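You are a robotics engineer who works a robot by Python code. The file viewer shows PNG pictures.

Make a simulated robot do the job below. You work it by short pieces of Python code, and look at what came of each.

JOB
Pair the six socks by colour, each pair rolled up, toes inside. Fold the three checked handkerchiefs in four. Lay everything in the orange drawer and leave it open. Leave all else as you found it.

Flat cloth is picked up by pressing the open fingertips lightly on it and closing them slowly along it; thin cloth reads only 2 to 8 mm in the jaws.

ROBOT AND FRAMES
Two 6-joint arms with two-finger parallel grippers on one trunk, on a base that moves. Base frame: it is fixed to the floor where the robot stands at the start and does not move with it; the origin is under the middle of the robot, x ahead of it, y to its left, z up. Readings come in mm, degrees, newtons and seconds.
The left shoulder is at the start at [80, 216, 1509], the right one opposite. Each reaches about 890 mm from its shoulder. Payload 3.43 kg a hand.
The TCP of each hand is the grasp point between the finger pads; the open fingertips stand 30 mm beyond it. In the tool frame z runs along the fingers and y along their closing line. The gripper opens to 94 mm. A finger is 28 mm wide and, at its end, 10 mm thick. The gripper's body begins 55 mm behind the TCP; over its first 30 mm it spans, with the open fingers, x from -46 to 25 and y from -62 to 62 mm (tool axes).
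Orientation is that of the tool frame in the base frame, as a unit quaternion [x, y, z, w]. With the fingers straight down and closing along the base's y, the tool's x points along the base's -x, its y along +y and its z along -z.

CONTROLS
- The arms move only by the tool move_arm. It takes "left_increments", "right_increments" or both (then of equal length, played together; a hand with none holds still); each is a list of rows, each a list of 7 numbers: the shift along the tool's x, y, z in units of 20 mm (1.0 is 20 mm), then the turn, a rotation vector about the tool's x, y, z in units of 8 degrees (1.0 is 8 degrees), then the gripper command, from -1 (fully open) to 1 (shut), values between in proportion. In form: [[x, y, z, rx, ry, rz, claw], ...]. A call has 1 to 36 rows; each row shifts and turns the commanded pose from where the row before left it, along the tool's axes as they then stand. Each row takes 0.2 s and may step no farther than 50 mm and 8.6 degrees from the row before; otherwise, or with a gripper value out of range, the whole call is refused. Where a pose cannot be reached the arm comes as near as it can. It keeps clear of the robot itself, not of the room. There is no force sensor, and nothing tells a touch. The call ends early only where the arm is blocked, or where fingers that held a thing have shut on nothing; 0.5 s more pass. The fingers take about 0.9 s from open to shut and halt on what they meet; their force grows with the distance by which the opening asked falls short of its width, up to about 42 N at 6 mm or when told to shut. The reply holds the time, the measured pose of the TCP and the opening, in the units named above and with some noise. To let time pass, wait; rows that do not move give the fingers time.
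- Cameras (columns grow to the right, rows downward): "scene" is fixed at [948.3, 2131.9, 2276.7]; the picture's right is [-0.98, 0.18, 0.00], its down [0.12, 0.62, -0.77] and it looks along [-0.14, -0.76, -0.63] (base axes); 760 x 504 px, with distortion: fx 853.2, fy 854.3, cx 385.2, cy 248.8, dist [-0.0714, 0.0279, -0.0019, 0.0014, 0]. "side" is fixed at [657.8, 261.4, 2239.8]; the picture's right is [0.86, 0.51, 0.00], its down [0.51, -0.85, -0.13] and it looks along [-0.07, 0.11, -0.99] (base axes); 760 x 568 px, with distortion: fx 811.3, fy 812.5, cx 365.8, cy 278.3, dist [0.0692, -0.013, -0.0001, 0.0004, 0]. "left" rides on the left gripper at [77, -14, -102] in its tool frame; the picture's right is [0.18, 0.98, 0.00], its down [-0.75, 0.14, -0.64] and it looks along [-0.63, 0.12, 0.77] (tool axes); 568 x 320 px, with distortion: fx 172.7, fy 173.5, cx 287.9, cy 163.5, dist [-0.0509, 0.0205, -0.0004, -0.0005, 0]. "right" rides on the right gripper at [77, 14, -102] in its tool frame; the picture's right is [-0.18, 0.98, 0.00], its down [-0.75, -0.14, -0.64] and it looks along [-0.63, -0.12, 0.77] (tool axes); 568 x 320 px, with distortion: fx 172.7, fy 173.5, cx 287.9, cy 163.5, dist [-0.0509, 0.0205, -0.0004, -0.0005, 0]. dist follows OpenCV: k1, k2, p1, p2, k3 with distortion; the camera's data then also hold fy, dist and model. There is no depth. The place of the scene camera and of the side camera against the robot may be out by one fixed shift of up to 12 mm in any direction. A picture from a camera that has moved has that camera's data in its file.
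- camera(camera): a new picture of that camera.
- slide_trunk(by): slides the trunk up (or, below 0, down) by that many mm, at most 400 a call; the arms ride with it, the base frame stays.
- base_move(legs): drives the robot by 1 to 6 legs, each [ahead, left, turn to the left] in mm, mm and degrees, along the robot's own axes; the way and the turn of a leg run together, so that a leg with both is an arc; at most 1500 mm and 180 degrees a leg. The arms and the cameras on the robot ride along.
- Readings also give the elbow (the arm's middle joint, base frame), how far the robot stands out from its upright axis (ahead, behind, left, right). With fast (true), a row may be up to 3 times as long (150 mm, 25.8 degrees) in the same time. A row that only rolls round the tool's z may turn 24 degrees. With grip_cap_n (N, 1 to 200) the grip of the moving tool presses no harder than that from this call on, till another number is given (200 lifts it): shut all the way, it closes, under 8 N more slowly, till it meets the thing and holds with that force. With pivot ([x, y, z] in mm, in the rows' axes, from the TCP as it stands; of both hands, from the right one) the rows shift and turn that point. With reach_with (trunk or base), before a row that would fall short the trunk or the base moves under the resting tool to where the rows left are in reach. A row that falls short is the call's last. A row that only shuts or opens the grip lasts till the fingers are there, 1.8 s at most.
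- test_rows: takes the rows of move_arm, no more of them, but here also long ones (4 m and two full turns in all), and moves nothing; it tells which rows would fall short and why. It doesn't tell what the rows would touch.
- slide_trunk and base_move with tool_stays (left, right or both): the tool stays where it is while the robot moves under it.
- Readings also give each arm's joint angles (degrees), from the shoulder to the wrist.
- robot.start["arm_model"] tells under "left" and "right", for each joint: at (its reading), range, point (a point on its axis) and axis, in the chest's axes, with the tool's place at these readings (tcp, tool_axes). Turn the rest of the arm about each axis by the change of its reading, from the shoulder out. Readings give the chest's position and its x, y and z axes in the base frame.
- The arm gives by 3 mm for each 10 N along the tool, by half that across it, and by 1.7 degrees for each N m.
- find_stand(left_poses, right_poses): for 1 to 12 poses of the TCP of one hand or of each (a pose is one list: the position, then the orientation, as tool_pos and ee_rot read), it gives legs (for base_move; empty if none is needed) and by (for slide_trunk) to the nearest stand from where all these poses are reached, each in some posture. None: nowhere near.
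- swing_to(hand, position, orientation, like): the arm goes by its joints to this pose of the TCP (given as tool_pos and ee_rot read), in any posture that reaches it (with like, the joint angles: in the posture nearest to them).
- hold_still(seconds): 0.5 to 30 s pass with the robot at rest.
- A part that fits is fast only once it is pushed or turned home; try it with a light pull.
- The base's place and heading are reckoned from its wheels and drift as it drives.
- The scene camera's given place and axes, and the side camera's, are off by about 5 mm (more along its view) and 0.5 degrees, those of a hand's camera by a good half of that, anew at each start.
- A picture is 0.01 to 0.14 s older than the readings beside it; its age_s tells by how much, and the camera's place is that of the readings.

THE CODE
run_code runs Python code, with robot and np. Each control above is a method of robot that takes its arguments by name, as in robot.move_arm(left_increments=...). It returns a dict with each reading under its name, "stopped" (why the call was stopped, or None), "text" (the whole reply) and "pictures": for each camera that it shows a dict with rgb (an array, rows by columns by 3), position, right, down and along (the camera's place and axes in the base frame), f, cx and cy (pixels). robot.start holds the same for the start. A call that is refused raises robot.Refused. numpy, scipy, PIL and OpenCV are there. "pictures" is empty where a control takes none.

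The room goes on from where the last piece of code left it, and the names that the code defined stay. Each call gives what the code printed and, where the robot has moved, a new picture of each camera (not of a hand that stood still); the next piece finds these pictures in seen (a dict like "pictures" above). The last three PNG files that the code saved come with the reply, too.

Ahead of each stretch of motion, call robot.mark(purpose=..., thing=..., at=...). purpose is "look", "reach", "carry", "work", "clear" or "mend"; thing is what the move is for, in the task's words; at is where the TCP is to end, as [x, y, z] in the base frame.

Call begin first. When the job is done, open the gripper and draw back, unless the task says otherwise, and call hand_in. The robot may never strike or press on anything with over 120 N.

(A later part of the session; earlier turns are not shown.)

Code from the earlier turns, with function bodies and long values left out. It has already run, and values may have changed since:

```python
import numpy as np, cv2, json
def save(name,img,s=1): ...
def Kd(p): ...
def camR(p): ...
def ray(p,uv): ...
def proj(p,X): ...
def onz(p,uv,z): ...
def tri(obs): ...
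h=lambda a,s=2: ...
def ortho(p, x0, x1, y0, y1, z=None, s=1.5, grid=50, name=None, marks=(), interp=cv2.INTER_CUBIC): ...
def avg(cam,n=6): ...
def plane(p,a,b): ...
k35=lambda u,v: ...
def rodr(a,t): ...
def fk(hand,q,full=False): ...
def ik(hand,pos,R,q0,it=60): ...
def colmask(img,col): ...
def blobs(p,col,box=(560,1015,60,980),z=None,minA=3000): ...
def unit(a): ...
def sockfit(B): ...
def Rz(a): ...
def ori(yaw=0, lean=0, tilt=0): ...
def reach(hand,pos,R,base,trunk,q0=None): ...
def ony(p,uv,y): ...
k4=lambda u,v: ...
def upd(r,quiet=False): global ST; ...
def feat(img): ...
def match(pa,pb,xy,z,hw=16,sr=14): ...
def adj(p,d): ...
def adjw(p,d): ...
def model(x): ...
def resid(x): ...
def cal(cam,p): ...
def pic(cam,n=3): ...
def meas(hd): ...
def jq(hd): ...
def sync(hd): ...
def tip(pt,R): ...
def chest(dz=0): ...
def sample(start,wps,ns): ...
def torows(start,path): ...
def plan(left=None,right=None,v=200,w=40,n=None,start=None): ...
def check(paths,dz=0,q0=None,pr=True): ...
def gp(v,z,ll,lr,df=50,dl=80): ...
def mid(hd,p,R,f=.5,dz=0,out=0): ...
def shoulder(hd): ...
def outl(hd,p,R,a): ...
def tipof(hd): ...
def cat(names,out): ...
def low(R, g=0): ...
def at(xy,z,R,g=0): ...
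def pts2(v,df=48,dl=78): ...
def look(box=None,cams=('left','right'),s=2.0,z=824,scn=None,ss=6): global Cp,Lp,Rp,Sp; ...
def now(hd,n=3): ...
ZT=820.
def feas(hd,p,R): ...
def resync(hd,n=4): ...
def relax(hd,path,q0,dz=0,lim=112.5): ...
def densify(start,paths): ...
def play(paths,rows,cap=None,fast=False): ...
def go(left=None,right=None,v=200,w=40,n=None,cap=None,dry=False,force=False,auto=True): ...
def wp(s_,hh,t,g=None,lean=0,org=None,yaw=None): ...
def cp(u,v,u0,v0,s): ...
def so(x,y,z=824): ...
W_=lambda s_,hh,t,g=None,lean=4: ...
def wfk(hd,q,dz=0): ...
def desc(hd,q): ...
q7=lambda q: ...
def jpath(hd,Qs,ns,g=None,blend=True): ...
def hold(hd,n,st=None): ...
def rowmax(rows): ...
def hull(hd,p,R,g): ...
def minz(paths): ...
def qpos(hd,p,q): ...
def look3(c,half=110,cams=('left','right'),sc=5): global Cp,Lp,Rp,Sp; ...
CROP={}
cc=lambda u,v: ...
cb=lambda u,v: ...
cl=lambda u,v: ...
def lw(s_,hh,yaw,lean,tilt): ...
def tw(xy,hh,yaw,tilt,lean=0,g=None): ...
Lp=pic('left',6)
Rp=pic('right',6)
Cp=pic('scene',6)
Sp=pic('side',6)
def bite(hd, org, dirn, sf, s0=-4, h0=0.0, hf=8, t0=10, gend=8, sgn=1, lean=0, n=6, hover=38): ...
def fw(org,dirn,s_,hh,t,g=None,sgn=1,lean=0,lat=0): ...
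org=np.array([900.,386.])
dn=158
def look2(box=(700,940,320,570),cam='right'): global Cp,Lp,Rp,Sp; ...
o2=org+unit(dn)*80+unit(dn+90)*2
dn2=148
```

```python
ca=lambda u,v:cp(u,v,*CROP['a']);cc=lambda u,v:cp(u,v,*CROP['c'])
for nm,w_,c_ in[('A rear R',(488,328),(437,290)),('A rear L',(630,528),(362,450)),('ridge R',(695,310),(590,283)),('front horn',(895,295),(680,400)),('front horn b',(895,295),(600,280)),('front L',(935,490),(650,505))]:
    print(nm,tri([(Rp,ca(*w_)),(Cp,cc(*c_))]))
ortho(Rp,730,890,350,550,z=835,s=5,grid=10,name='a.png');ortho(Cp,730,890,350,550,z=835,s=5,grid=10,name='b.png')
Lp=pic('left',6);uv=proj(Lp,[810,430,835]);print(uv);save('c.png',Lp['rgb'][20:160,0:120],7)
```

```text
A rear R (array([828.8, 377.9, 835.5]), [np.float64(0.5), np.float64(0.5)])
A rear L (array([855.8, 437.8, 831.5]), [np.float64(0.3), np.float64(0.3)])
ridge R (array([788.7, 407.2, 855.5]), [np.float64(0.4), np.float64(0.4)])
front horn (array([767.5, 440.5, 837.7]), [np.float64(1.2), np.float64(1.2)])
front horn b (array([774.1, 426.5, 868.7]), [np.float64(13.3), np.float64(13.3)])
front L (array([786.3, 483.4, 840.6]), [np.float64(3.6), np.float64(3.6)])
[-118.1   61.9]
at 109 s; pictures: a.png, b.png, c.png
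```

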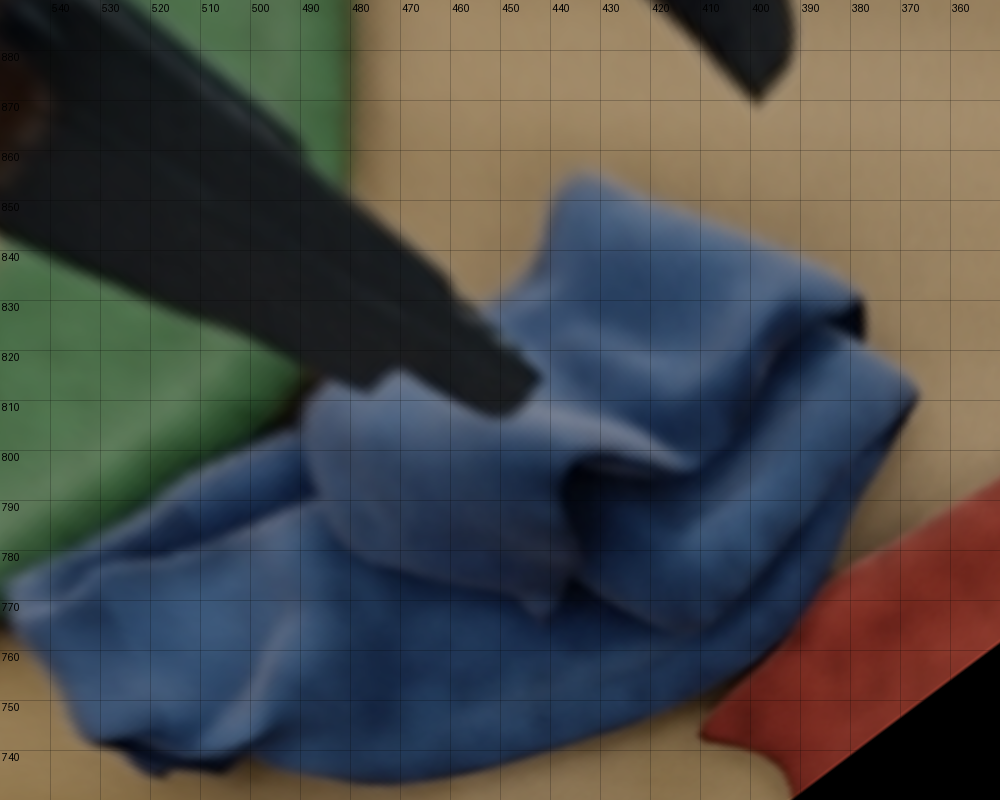

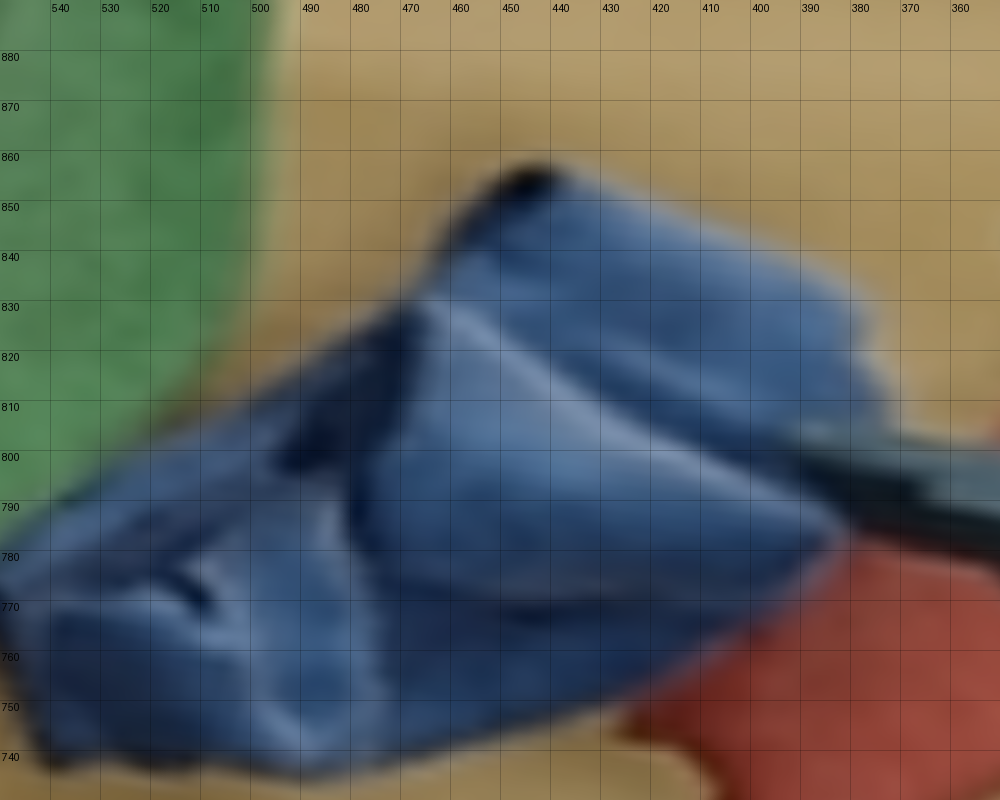

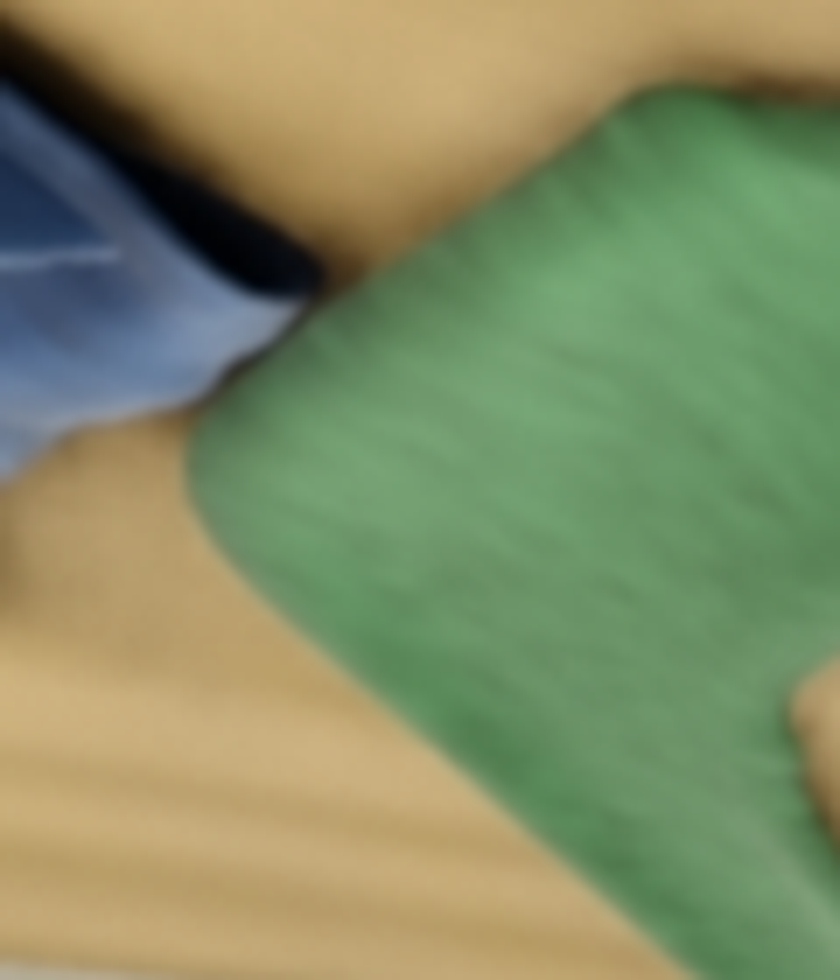

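```python
def rw(org,dirn,s_,hh,t,g,cmd=None,sgn=1,lean=0,lat=0):
    # pose given by the tip edge of the REAR pad; t>0: fingers point in the rolling direction
    R=ori(dirn-90*sgn,lean,t*sgn);xy=np.array(org)+unit(dirn)*s_+unit(dirn+90)*lat
    return (tip(np.array([xy[0],xy[1],ZT+hh])+sgn*R[:,1]*g/2,R),R,g if cmd is None else cmd)
org=np.array([842.,408.])+unit(230)*7;dn=141
robot.mark(purpose='mend',thing='blue socks',at=rw(org,dn,24,12,0,8)[0].round().tolist())
go(right=[rw(org,dn,24,42,-3,50),rw(org,dn,24,12,-2,50)],n=[2,3])
go(right=[rw(org,dn,25,12,-2,7,3),rw(org,dn,25,13,-2,7,0)],n=[6,2])
go(right=[rw(org,dn,16,42,-16,7,0),rw(org,dn,8,50,-46,7,0)],v=70,w=35)
look2()
```

```text
right extra lean max 4.5 end 0.0
right rows 5 err 0.3@2 qmin [   2.   24.   86.   -3. -112.  -44.] qmax [   3.   26.   95.   -2. -111.  -44.] dq 5.0 elbowz 973
  right t 110.2 [798.3 433.5 861.8] dev [-0.3 -0.6  0.7] rot 0.2 open 49.9 q [   2.   26.   86.   -2. -111.  -45.] chest z 1287.9
right rows 8 err 0.0@3 qmin [   2.   26.   82.   -2. -111.  -46.] qmax [   4.   29.   86.   -1. -110.  -45.] dq 1.0 elbowz 980
  right t 112.3 [814.5 420.9 863.6] dev [-0.  -0.3  0.7] rot 0.4 open 7.0 q [   4.   29.   83.   -2. -110.  -46.] chest z 1287.9
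right rows 7 err 0.0@0 qmin [ -10.   13.   88.  -38. -108.  -46.] qmax [  2.  26.  99.  -7. -85. -38.] dq 6.0 elbowz 943
  right t 114.3 [812.3 423.  889.1] dev [-0.3  0.2  0.8] rot 0.4 open 6.9 q [-10.  13. 100. -38. -85. -38.] chest z 1287.9
at 114 s; pictures: scene, right, side, a.png, b.png, c.png
```

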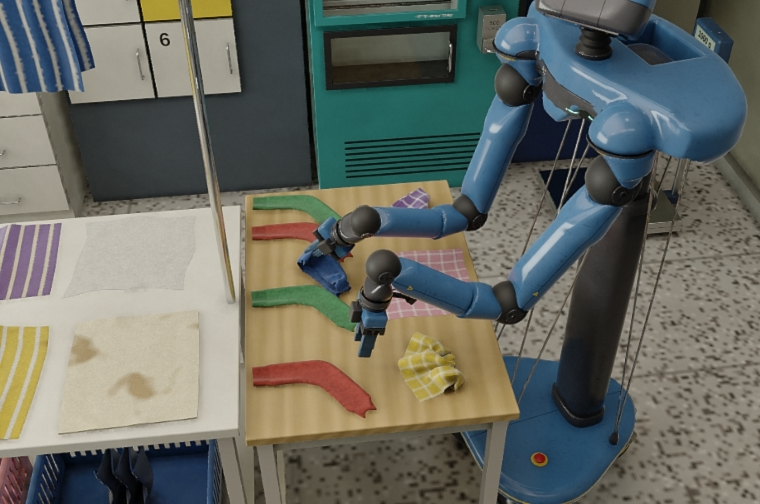

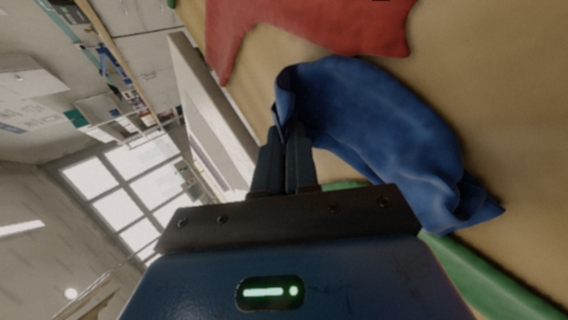

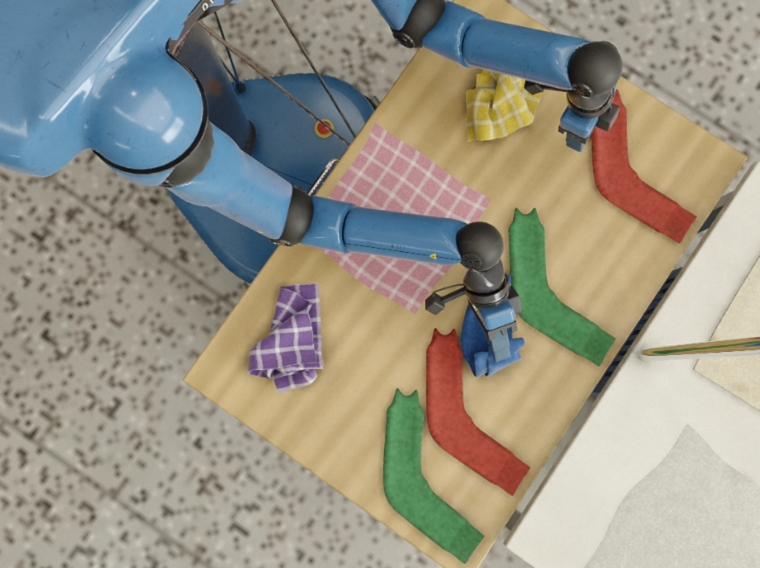

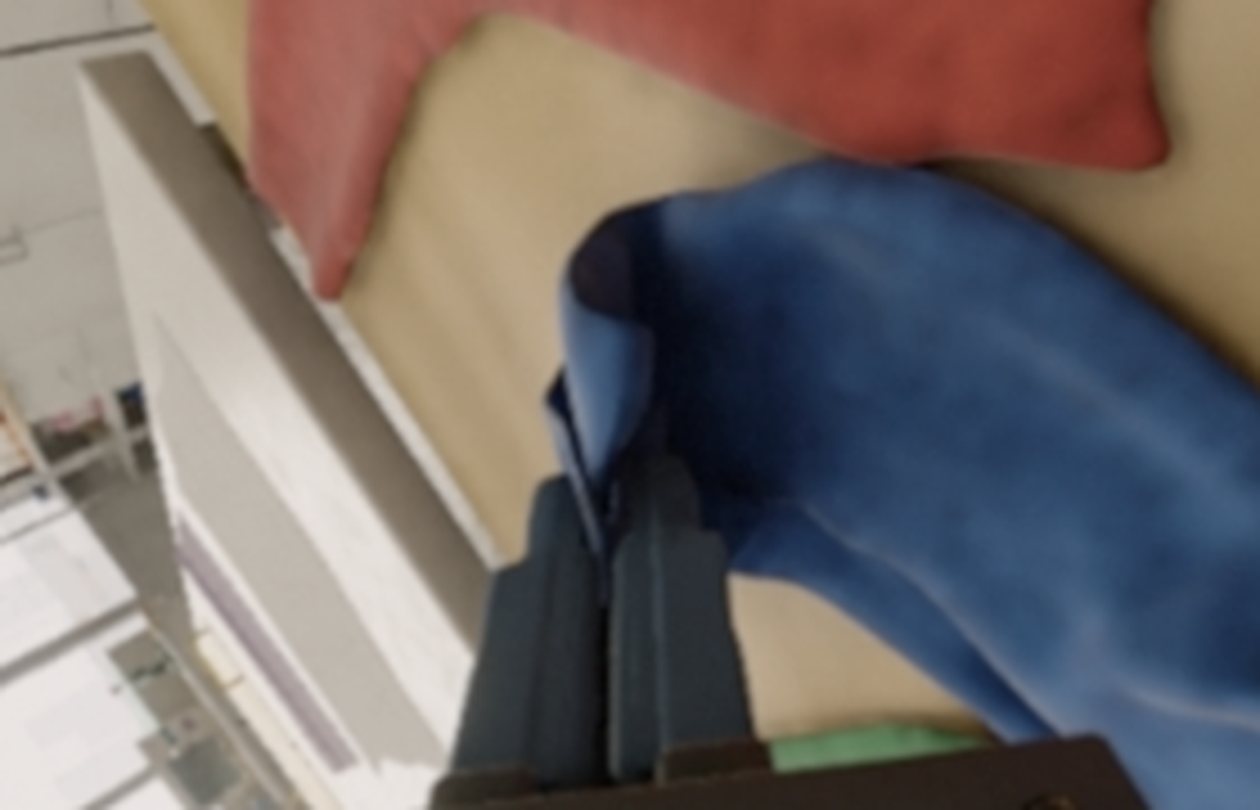

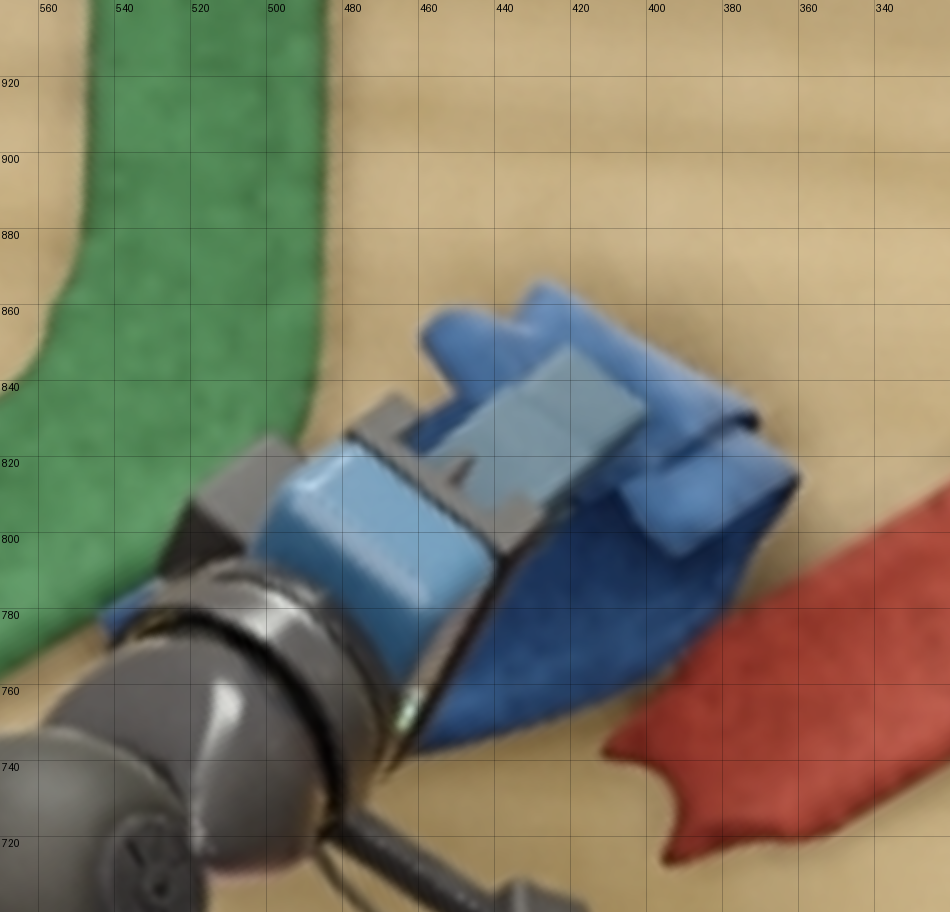

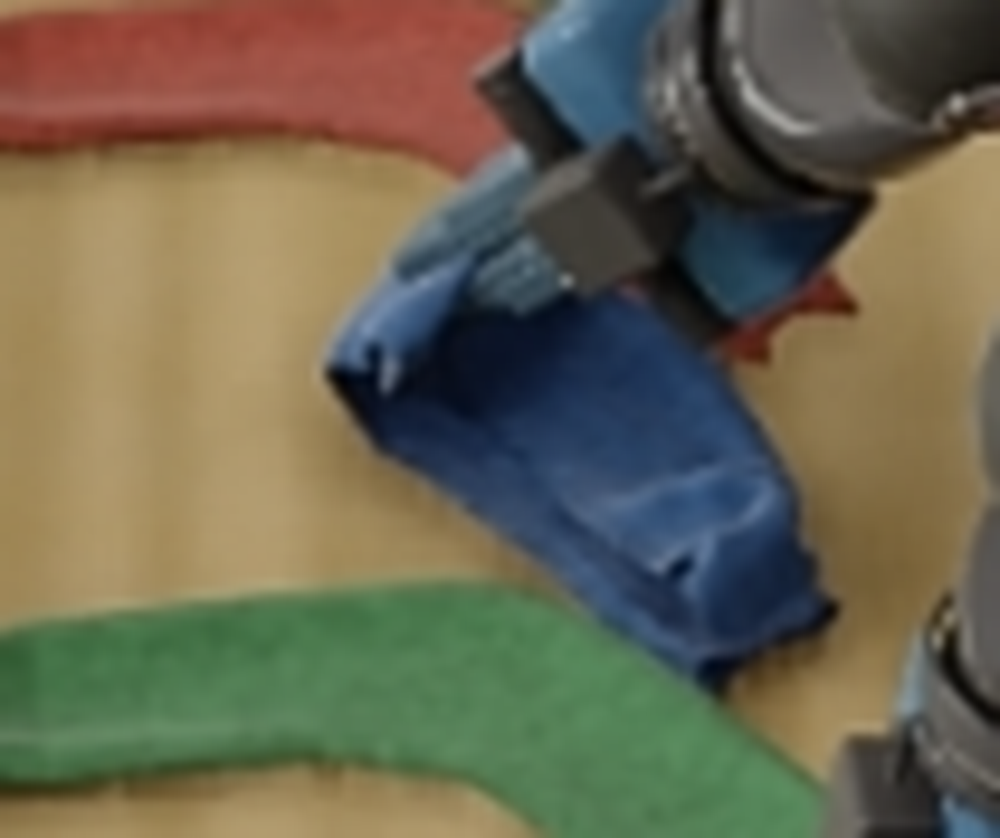

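```python
def release(hd,org,dn,s_,hh,t=-50,gend=46,sgn=1,lat=0):
    W=[rw(org,dn,s_+1,hh,t+8,12,14,sgn,lat=lat),rw(org,dn,s_+2,hh-1,t*.55,24,27,sgn,lat=lat),rw(org,dn,s_+3,hh-2,t*.2,38,42,sgn,lat=lat),rw(org,dn,s_+3,hh-2,0,gend,None,sgn,lat=lat)]
    return W,[2,2,2,2]
robot.mark(purpose='work',thing='blue socks',at=rw(org,dn,28,26,-50,7)[0].round().tolist())
W,n_=release('right',org,dn,28,26)
go(right=[rw(org,dn,15,32,-50,7,0),rw(org,dn,28,26,-50,7,0)]+W+[rw(org,dn,26,50,0,50)],n=[2,2]+n_+[2])
resync('right');look2()
```

```text
right extra lean max 9.0 end 9.0
right rows 15 err 0.1@2 qmin [ -14.    9.   90.  -43. -112.  -44.] qmax [  3.  25.  99.  -0. -80. -31.] dq 7.0 elbowz 936
  right t 117.9 [792.2 434.  900.3] dev [-1.  -0.2  0.7] rot 0.1 open 49.9 q [   2.   23.   98.   -0. -112.  -44.] chest z 1287.9
at 118 s; pictures: scene, right, side, a.png, b.png, c.png
```

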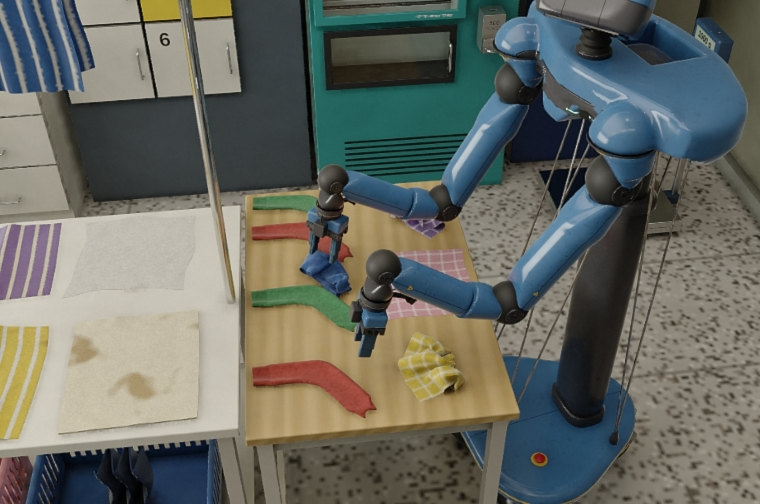

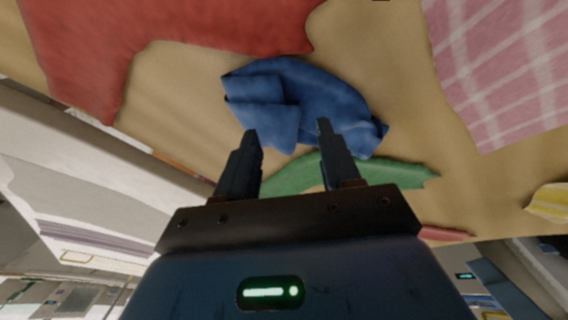

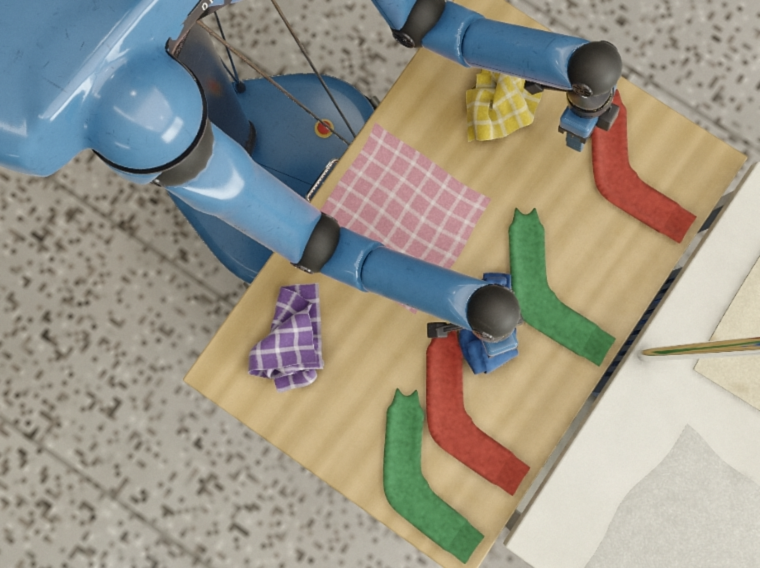

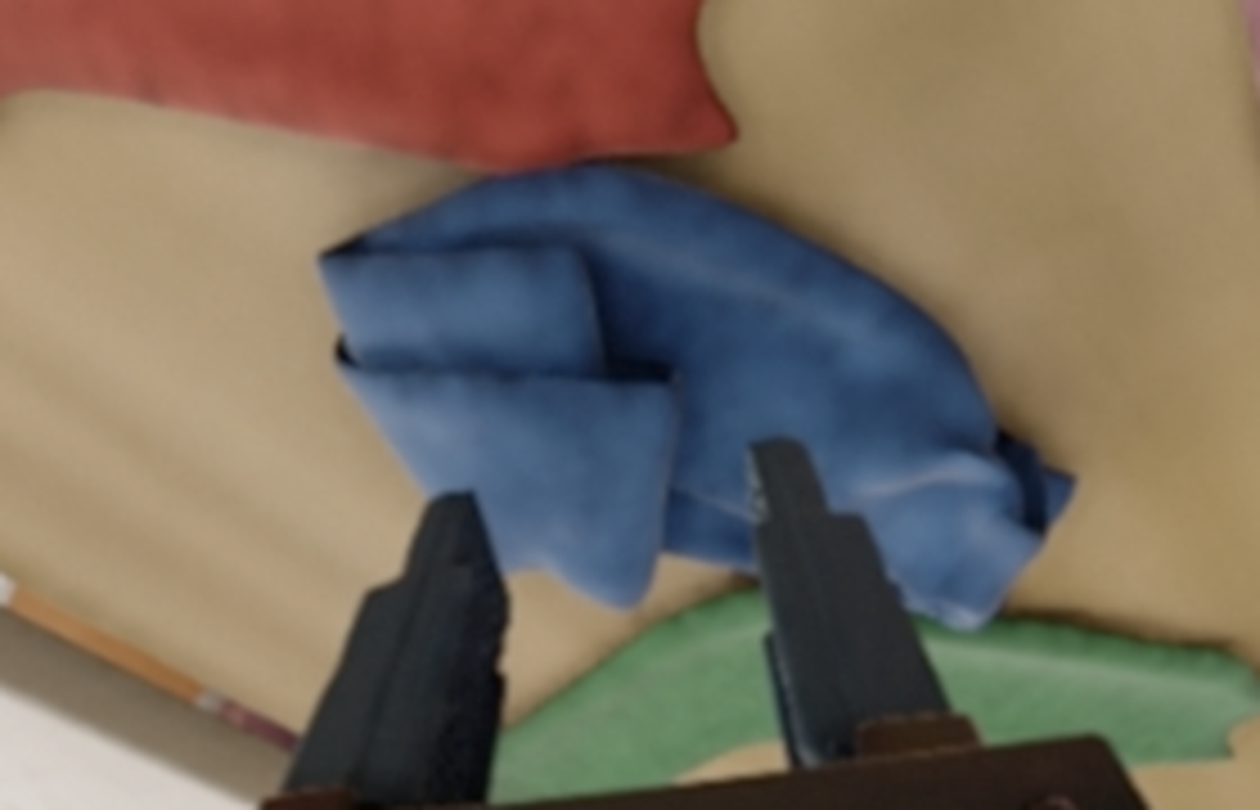

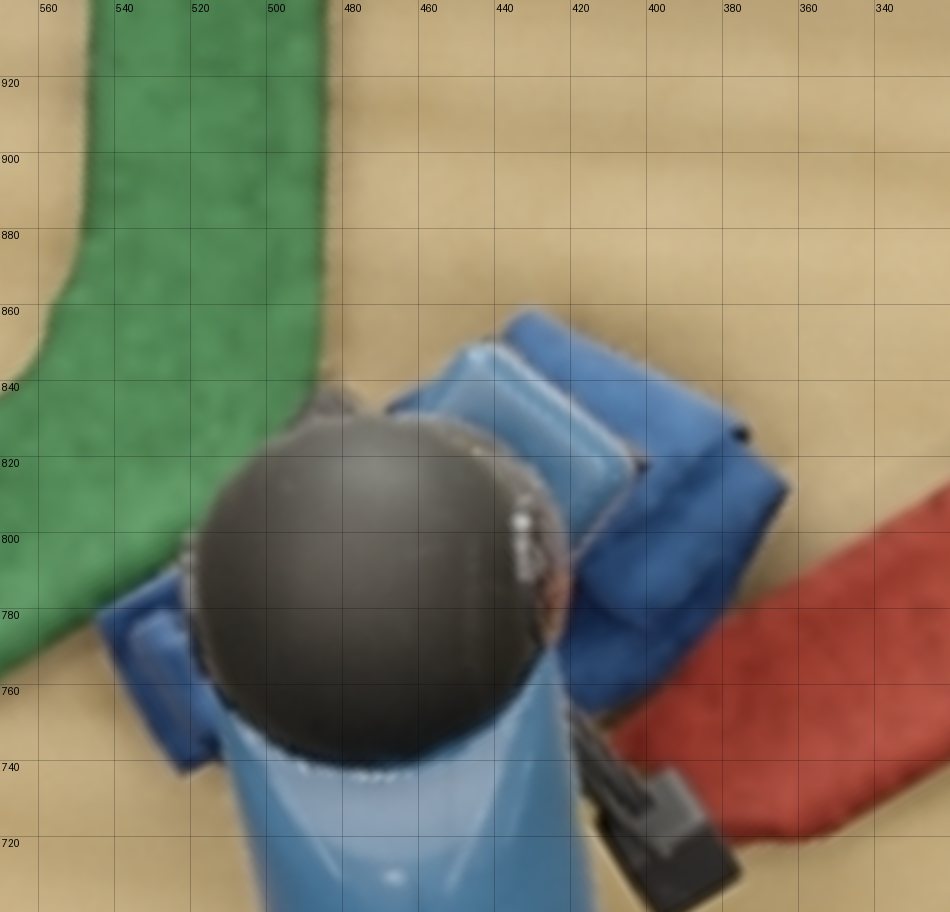

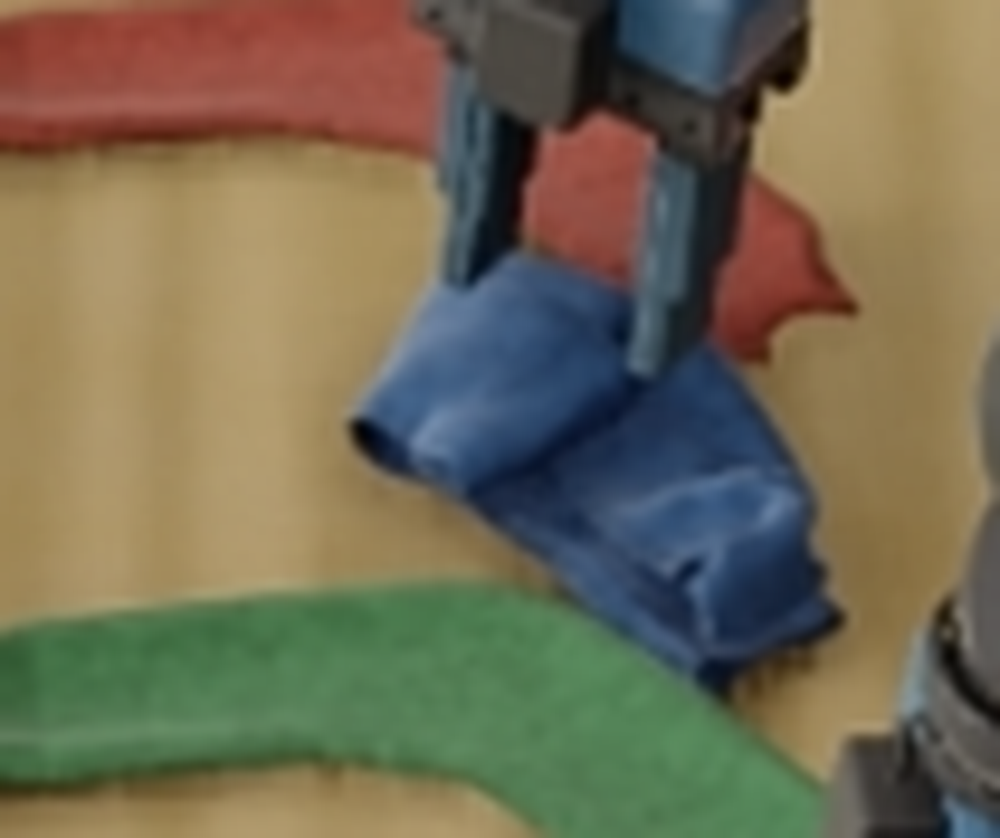

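```python
look2()
```

```text
at 118 s; pictures: a.png, b.png, c.png
```

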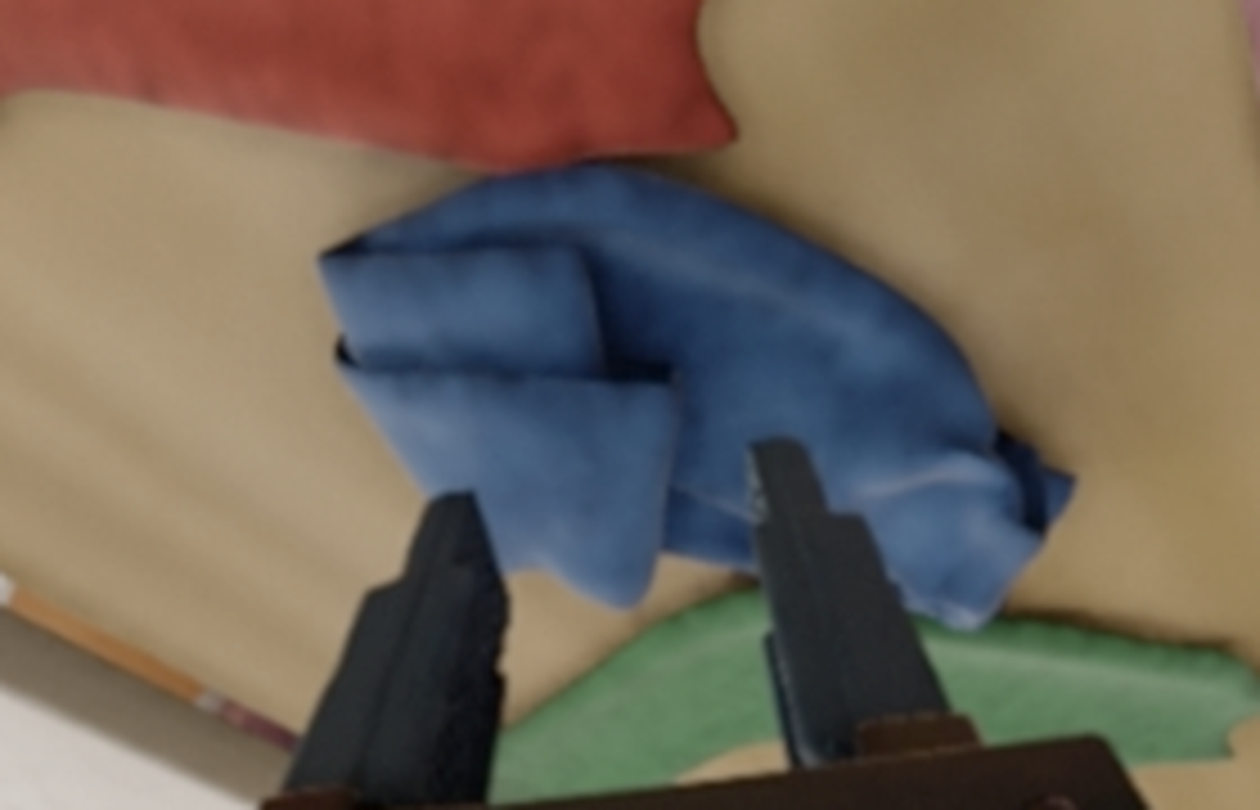

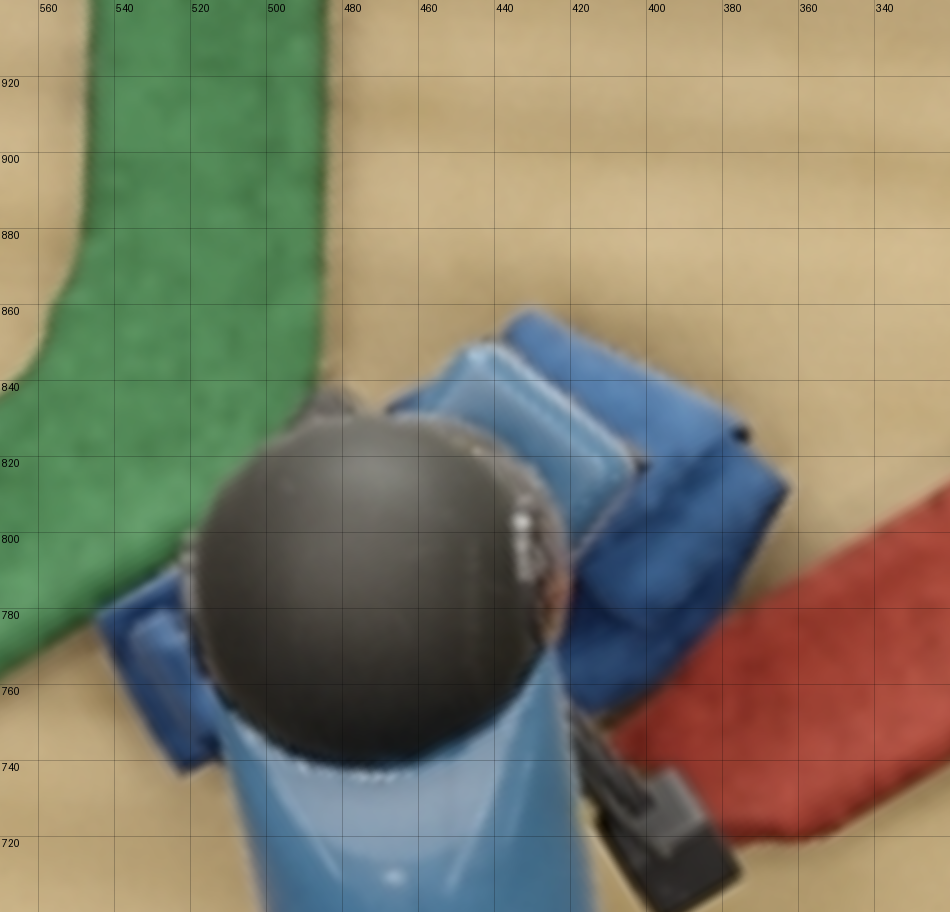

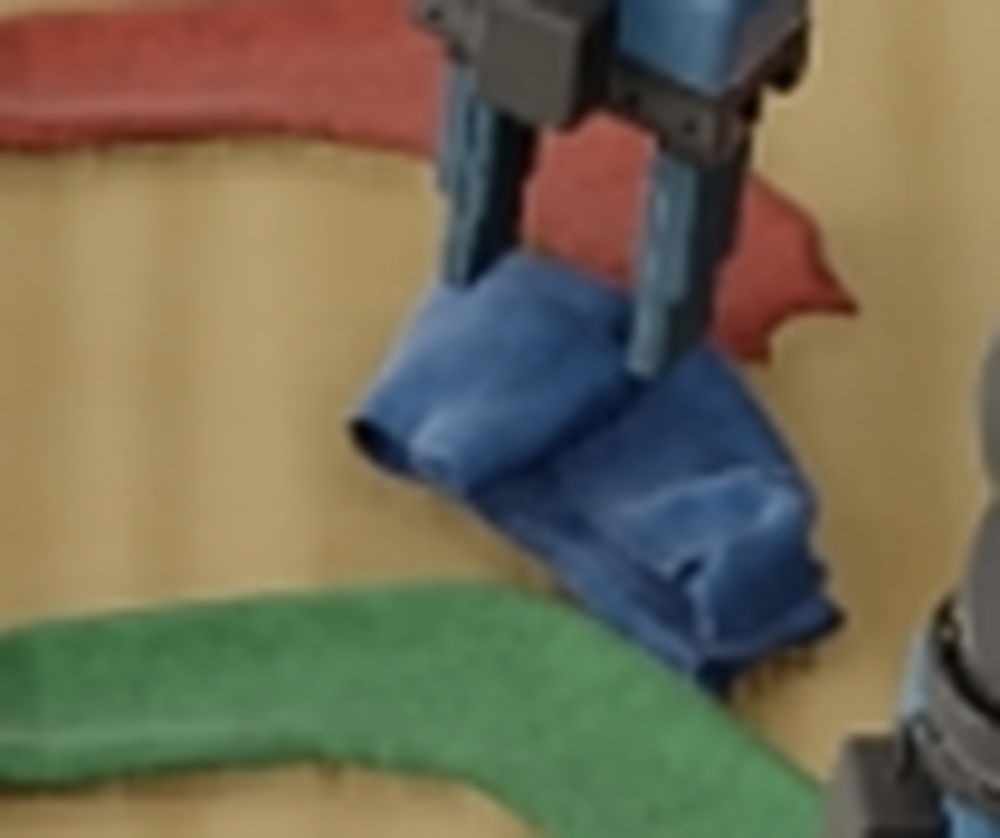

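```python
def A_(u,v): return cp(u,v,*CROP['a'])
def C_(u,v): return cp(u,v,*CROP['c'])
for nm,uv,z in [('A front near',(672,378),838),('A front far',(628,605),836),('B front near',(585,250),836),('B front mid',(605,370),836),('B rear',(322,260),828),('A rear near',(340,350),830),('heel edge',(600,165),823),('edge2',(800,235),823),('edge3',(940,325),823),('edge4',(995,425),825),('cuff near A',(1075,480),822),('cuff far',(985,628),826),('far edge',(670,550),823),('far edge2',(750,568),823)]:
    print(nm,onz(Rp,A_(*uv),z))
print(tri([(Rp,A_(628,605)),(Cp,C_(465,492))]))
print(tri([(Rp,A_(585,250)),(Cp,C_(632,320))]))
ortho(Rp,700,900,340,570,z=828,s=4,grid=20,name='b.png')
```

```text
A front near [781.  431.8 838. ]
A front far [839.9 469.6 836. ]
B front near [773.7 402.2 836. ]
B front mid [790.3 420.7 836. ]
B rear [815.7 362.5 828. ]
A rear near [830.5 374.5 830. ]
heel edge [764.1 396.2 823. ]
edge2 [746.8 434.4 823. ]
edge3 [738.6 470.3 823. ]
edge4 [743.2 498.6 825. ]
cuff near A [738.4 528.2 822. ]
cuff far [780.3 554.7 826. ]
far edge [825.6 471.4 823. ]
far edge2 [814.5 492.  823. ]
(array([833.3, 467.7, 840.3]), [np.float64(2.7), np.float64(2.7)])
(array([775.5, 401.9, 835.1]), [np.float64(1.4), np.float64(1.4)])
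at 118 s; pictures: b.png
```

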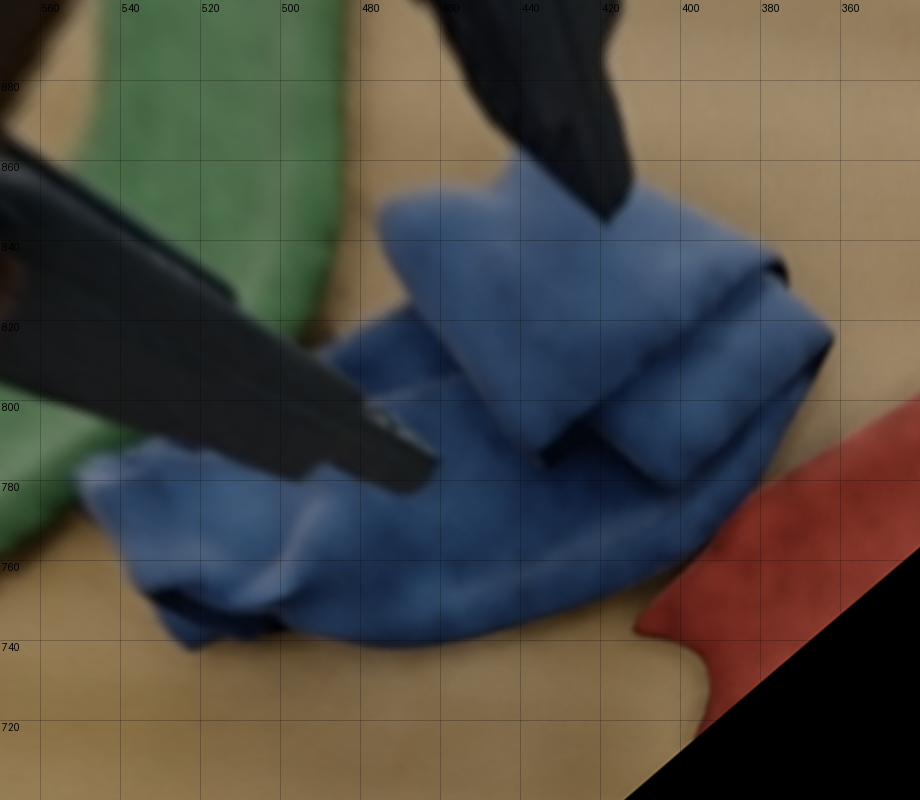

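```python
o,Rb=chest()
def fp(org,dirn,s_,hh,t,g,cmd=None,sgn=1,lean=0,lat=0):
    # pose given by the tip edge of the FRONT pad
    R=ori(dirn-90*sgn,lean,t*sgn);xy=np.array(org)+unit(dirn)*s_+unit(dirn+90)*lat
    return (tip(np.array([xy[0],xy[1],ZT+hh])-sgn*R[:,1]*g/2,R),R,g if cmd is None else cmd)
org=(840,400);dn=132
for t in (11,20,25,28,32):
    w=fp(org,dn,28,9.5,t,10);print(t,feas('right',w[0],w[1]))
for t in (-40,-50,-60):
    w=fw((783.6,475),118,0,20,t);print(t,feas('right',w[0],w[1]))
```

```text
11 ([8, 36, 69, 9, -112, -38], np.float64(0.2), 1016)
20 ([11, 40, 58, 15, -112, -40], np.float64(0.0), 1036)
25 ([12, 43, 51, 19, -112, -41], np.float64(0.0), 1051)
28 ([13, 46, 46, 21, -112, -42], np.float64(0.0), 1061)
32 ([14, 49, 38, 23, -110, -43], np.float64(0.1), 1079)
-40 ([-20, 21, 86, -41, -104, -10], np.float64(0.3), 962)
-50 ([-23, 20, 82, -51, -101, -6], np.float64(0.0), 961)
-60 ([-26, 20, 75, -61, -99, -1], np.float64(0.0), 961)
at 118 s; pictures: none, as the robot has not moved
```

```python
org=(841,400);dn=137;sf=28
robot.mark(purpose='reach',thing='blue socks: rear edge of the roll',at=list(fp(org,dn,sf,9.5,11,36)[0]))
go(right=[fp(org,dn,sf,36,11,36),fp(org,dn,sf,9.5,11,36)],v=[200,90])
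go(right=[fp(org,dn,sf,9.5,15,24),fp(org,dn,sf,9.5,24,11,6),fp(org,dn,sf,9.5,26,8,0)],n=[2,3,2])
look2()
```

```text
right extra lean max 6.0 end 0.0
right rows 5 err 0.0@1 qmin [   5.   25.   64.    3. -112.  -45.] qmax [   9.   38.   95.    8. -110.  -44.] dq 11.0 elbowz 974
  right t 119.3 [838.6 402.2 857.7] dev [ 1.  -0.9  2.2] rot 0.3 open 36.0 q [   9.   38.   64.    8. -111.  -45.] chest z 1288.0
right rows 7 err 0.1@1 qmin [  10.   39.   47.    9. -112.  -46.] qmax [  12.   45.   63.   18. -111.  -45.] dq 4.0 elbowz 1029
  right t 121.0 [833.9 406.6 856.8] dev [ 1.1 -1.1  2.1] rot 0.4 open 6.5 q [  12.   46.   47.   18. -112.  -46.] chest z 1287.9
at 121 s; pictures: scene, right, side, a.png, b.png, c.png
```

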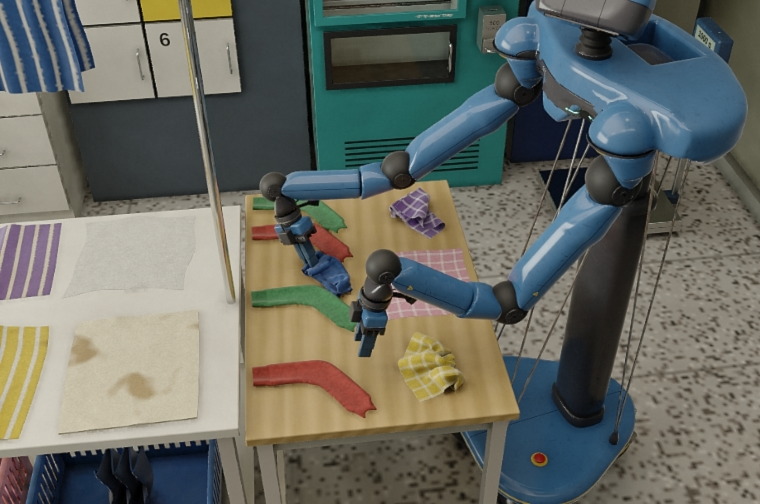

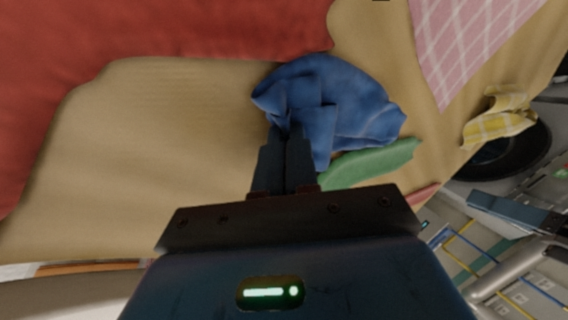

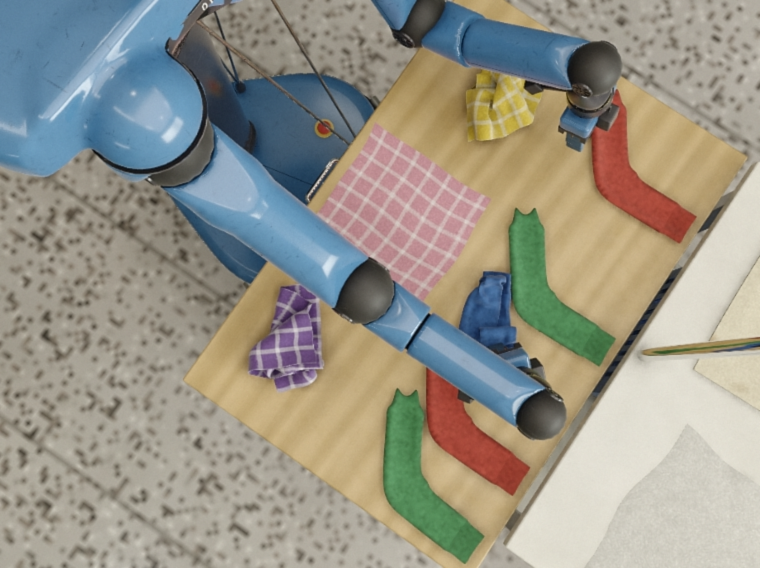

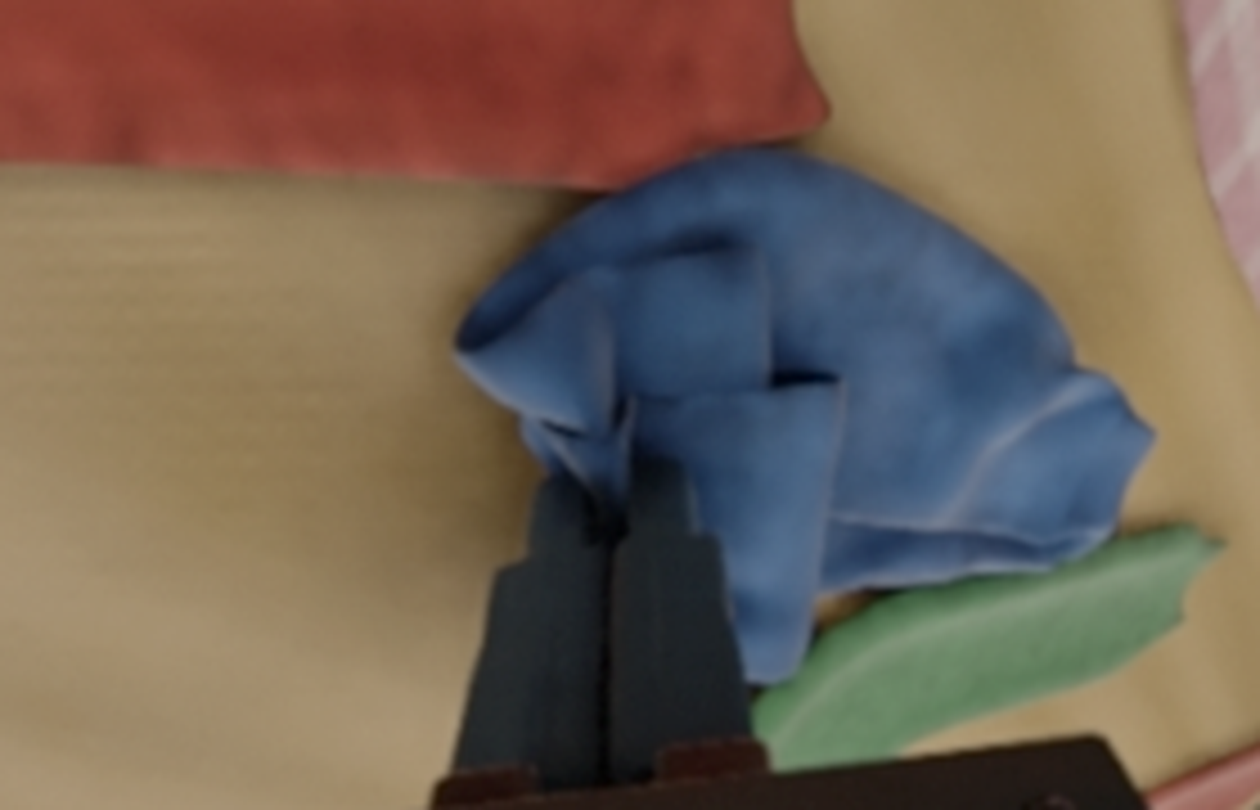

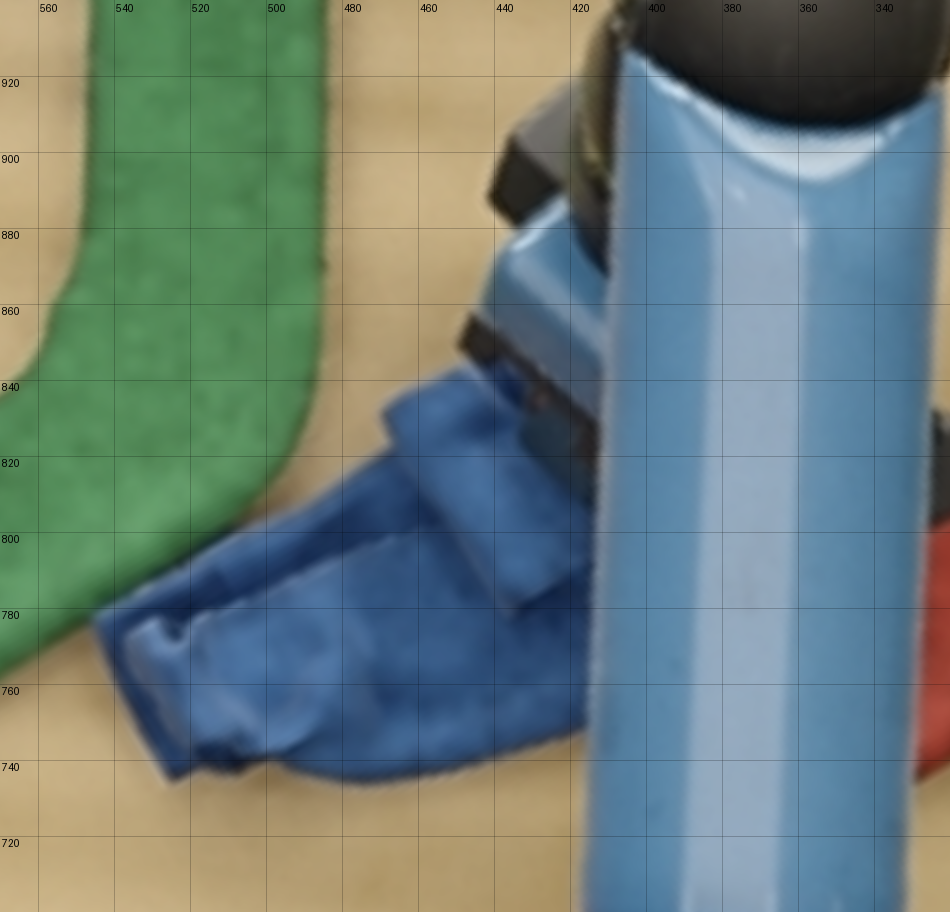

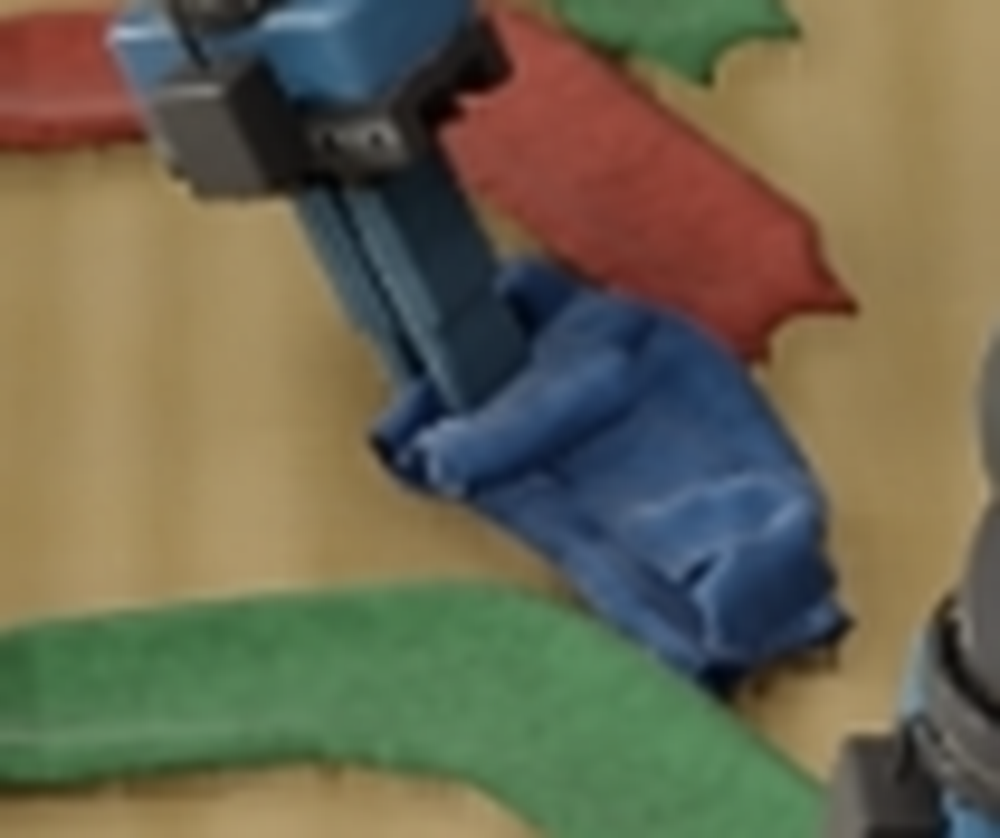

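```python
def arcw(F,nrm,s_,hh,dirn,t,g=None,sgn=1,lean=0,lat=0):
    R=ori(dirn-90*sgn,lean,t*sgn);xy=np.array(F)+unit(nrm)*s_+unit(nrm+90)*lat;return (tip([xy[0],xy[1],ZT+hh],R),R,g)
F=(801,449);nr=124
W=[arcw(F,nr,-33,23,135,18),arcw(F,nr,-19,37,130,2),arcw(F,nr,0,42,124,-18),arcw(F,nr,19,36,118,-36),arcw(F,nr,31,22,114,-48)]
robot.mark(purpose='work',thing='blue socks: roll one half turn',at=list(W[-1][0]))
go(right=W,n=[2,2,3,3,2])
look2()
```

```text
right extra lean max 9.0 end 0.0
right rows 14 err 0.3@0 qmin [ -23.   22.   63.  -49. -113.  -44.] qmax [  12.   38.   93.   17. -104.   -4.] dq 10.0 elbowz 965
  right t 124.2 [775.6 494.4 863.9] dev [ 1.  -0.7  1.8] rot 0.3 open 6.0 q [ -22.   22.   80.  -49. -104.   -5.] chest z 1287.9
at 124 s; pictures: scene, right, side, a.png, b.png, c.png
```

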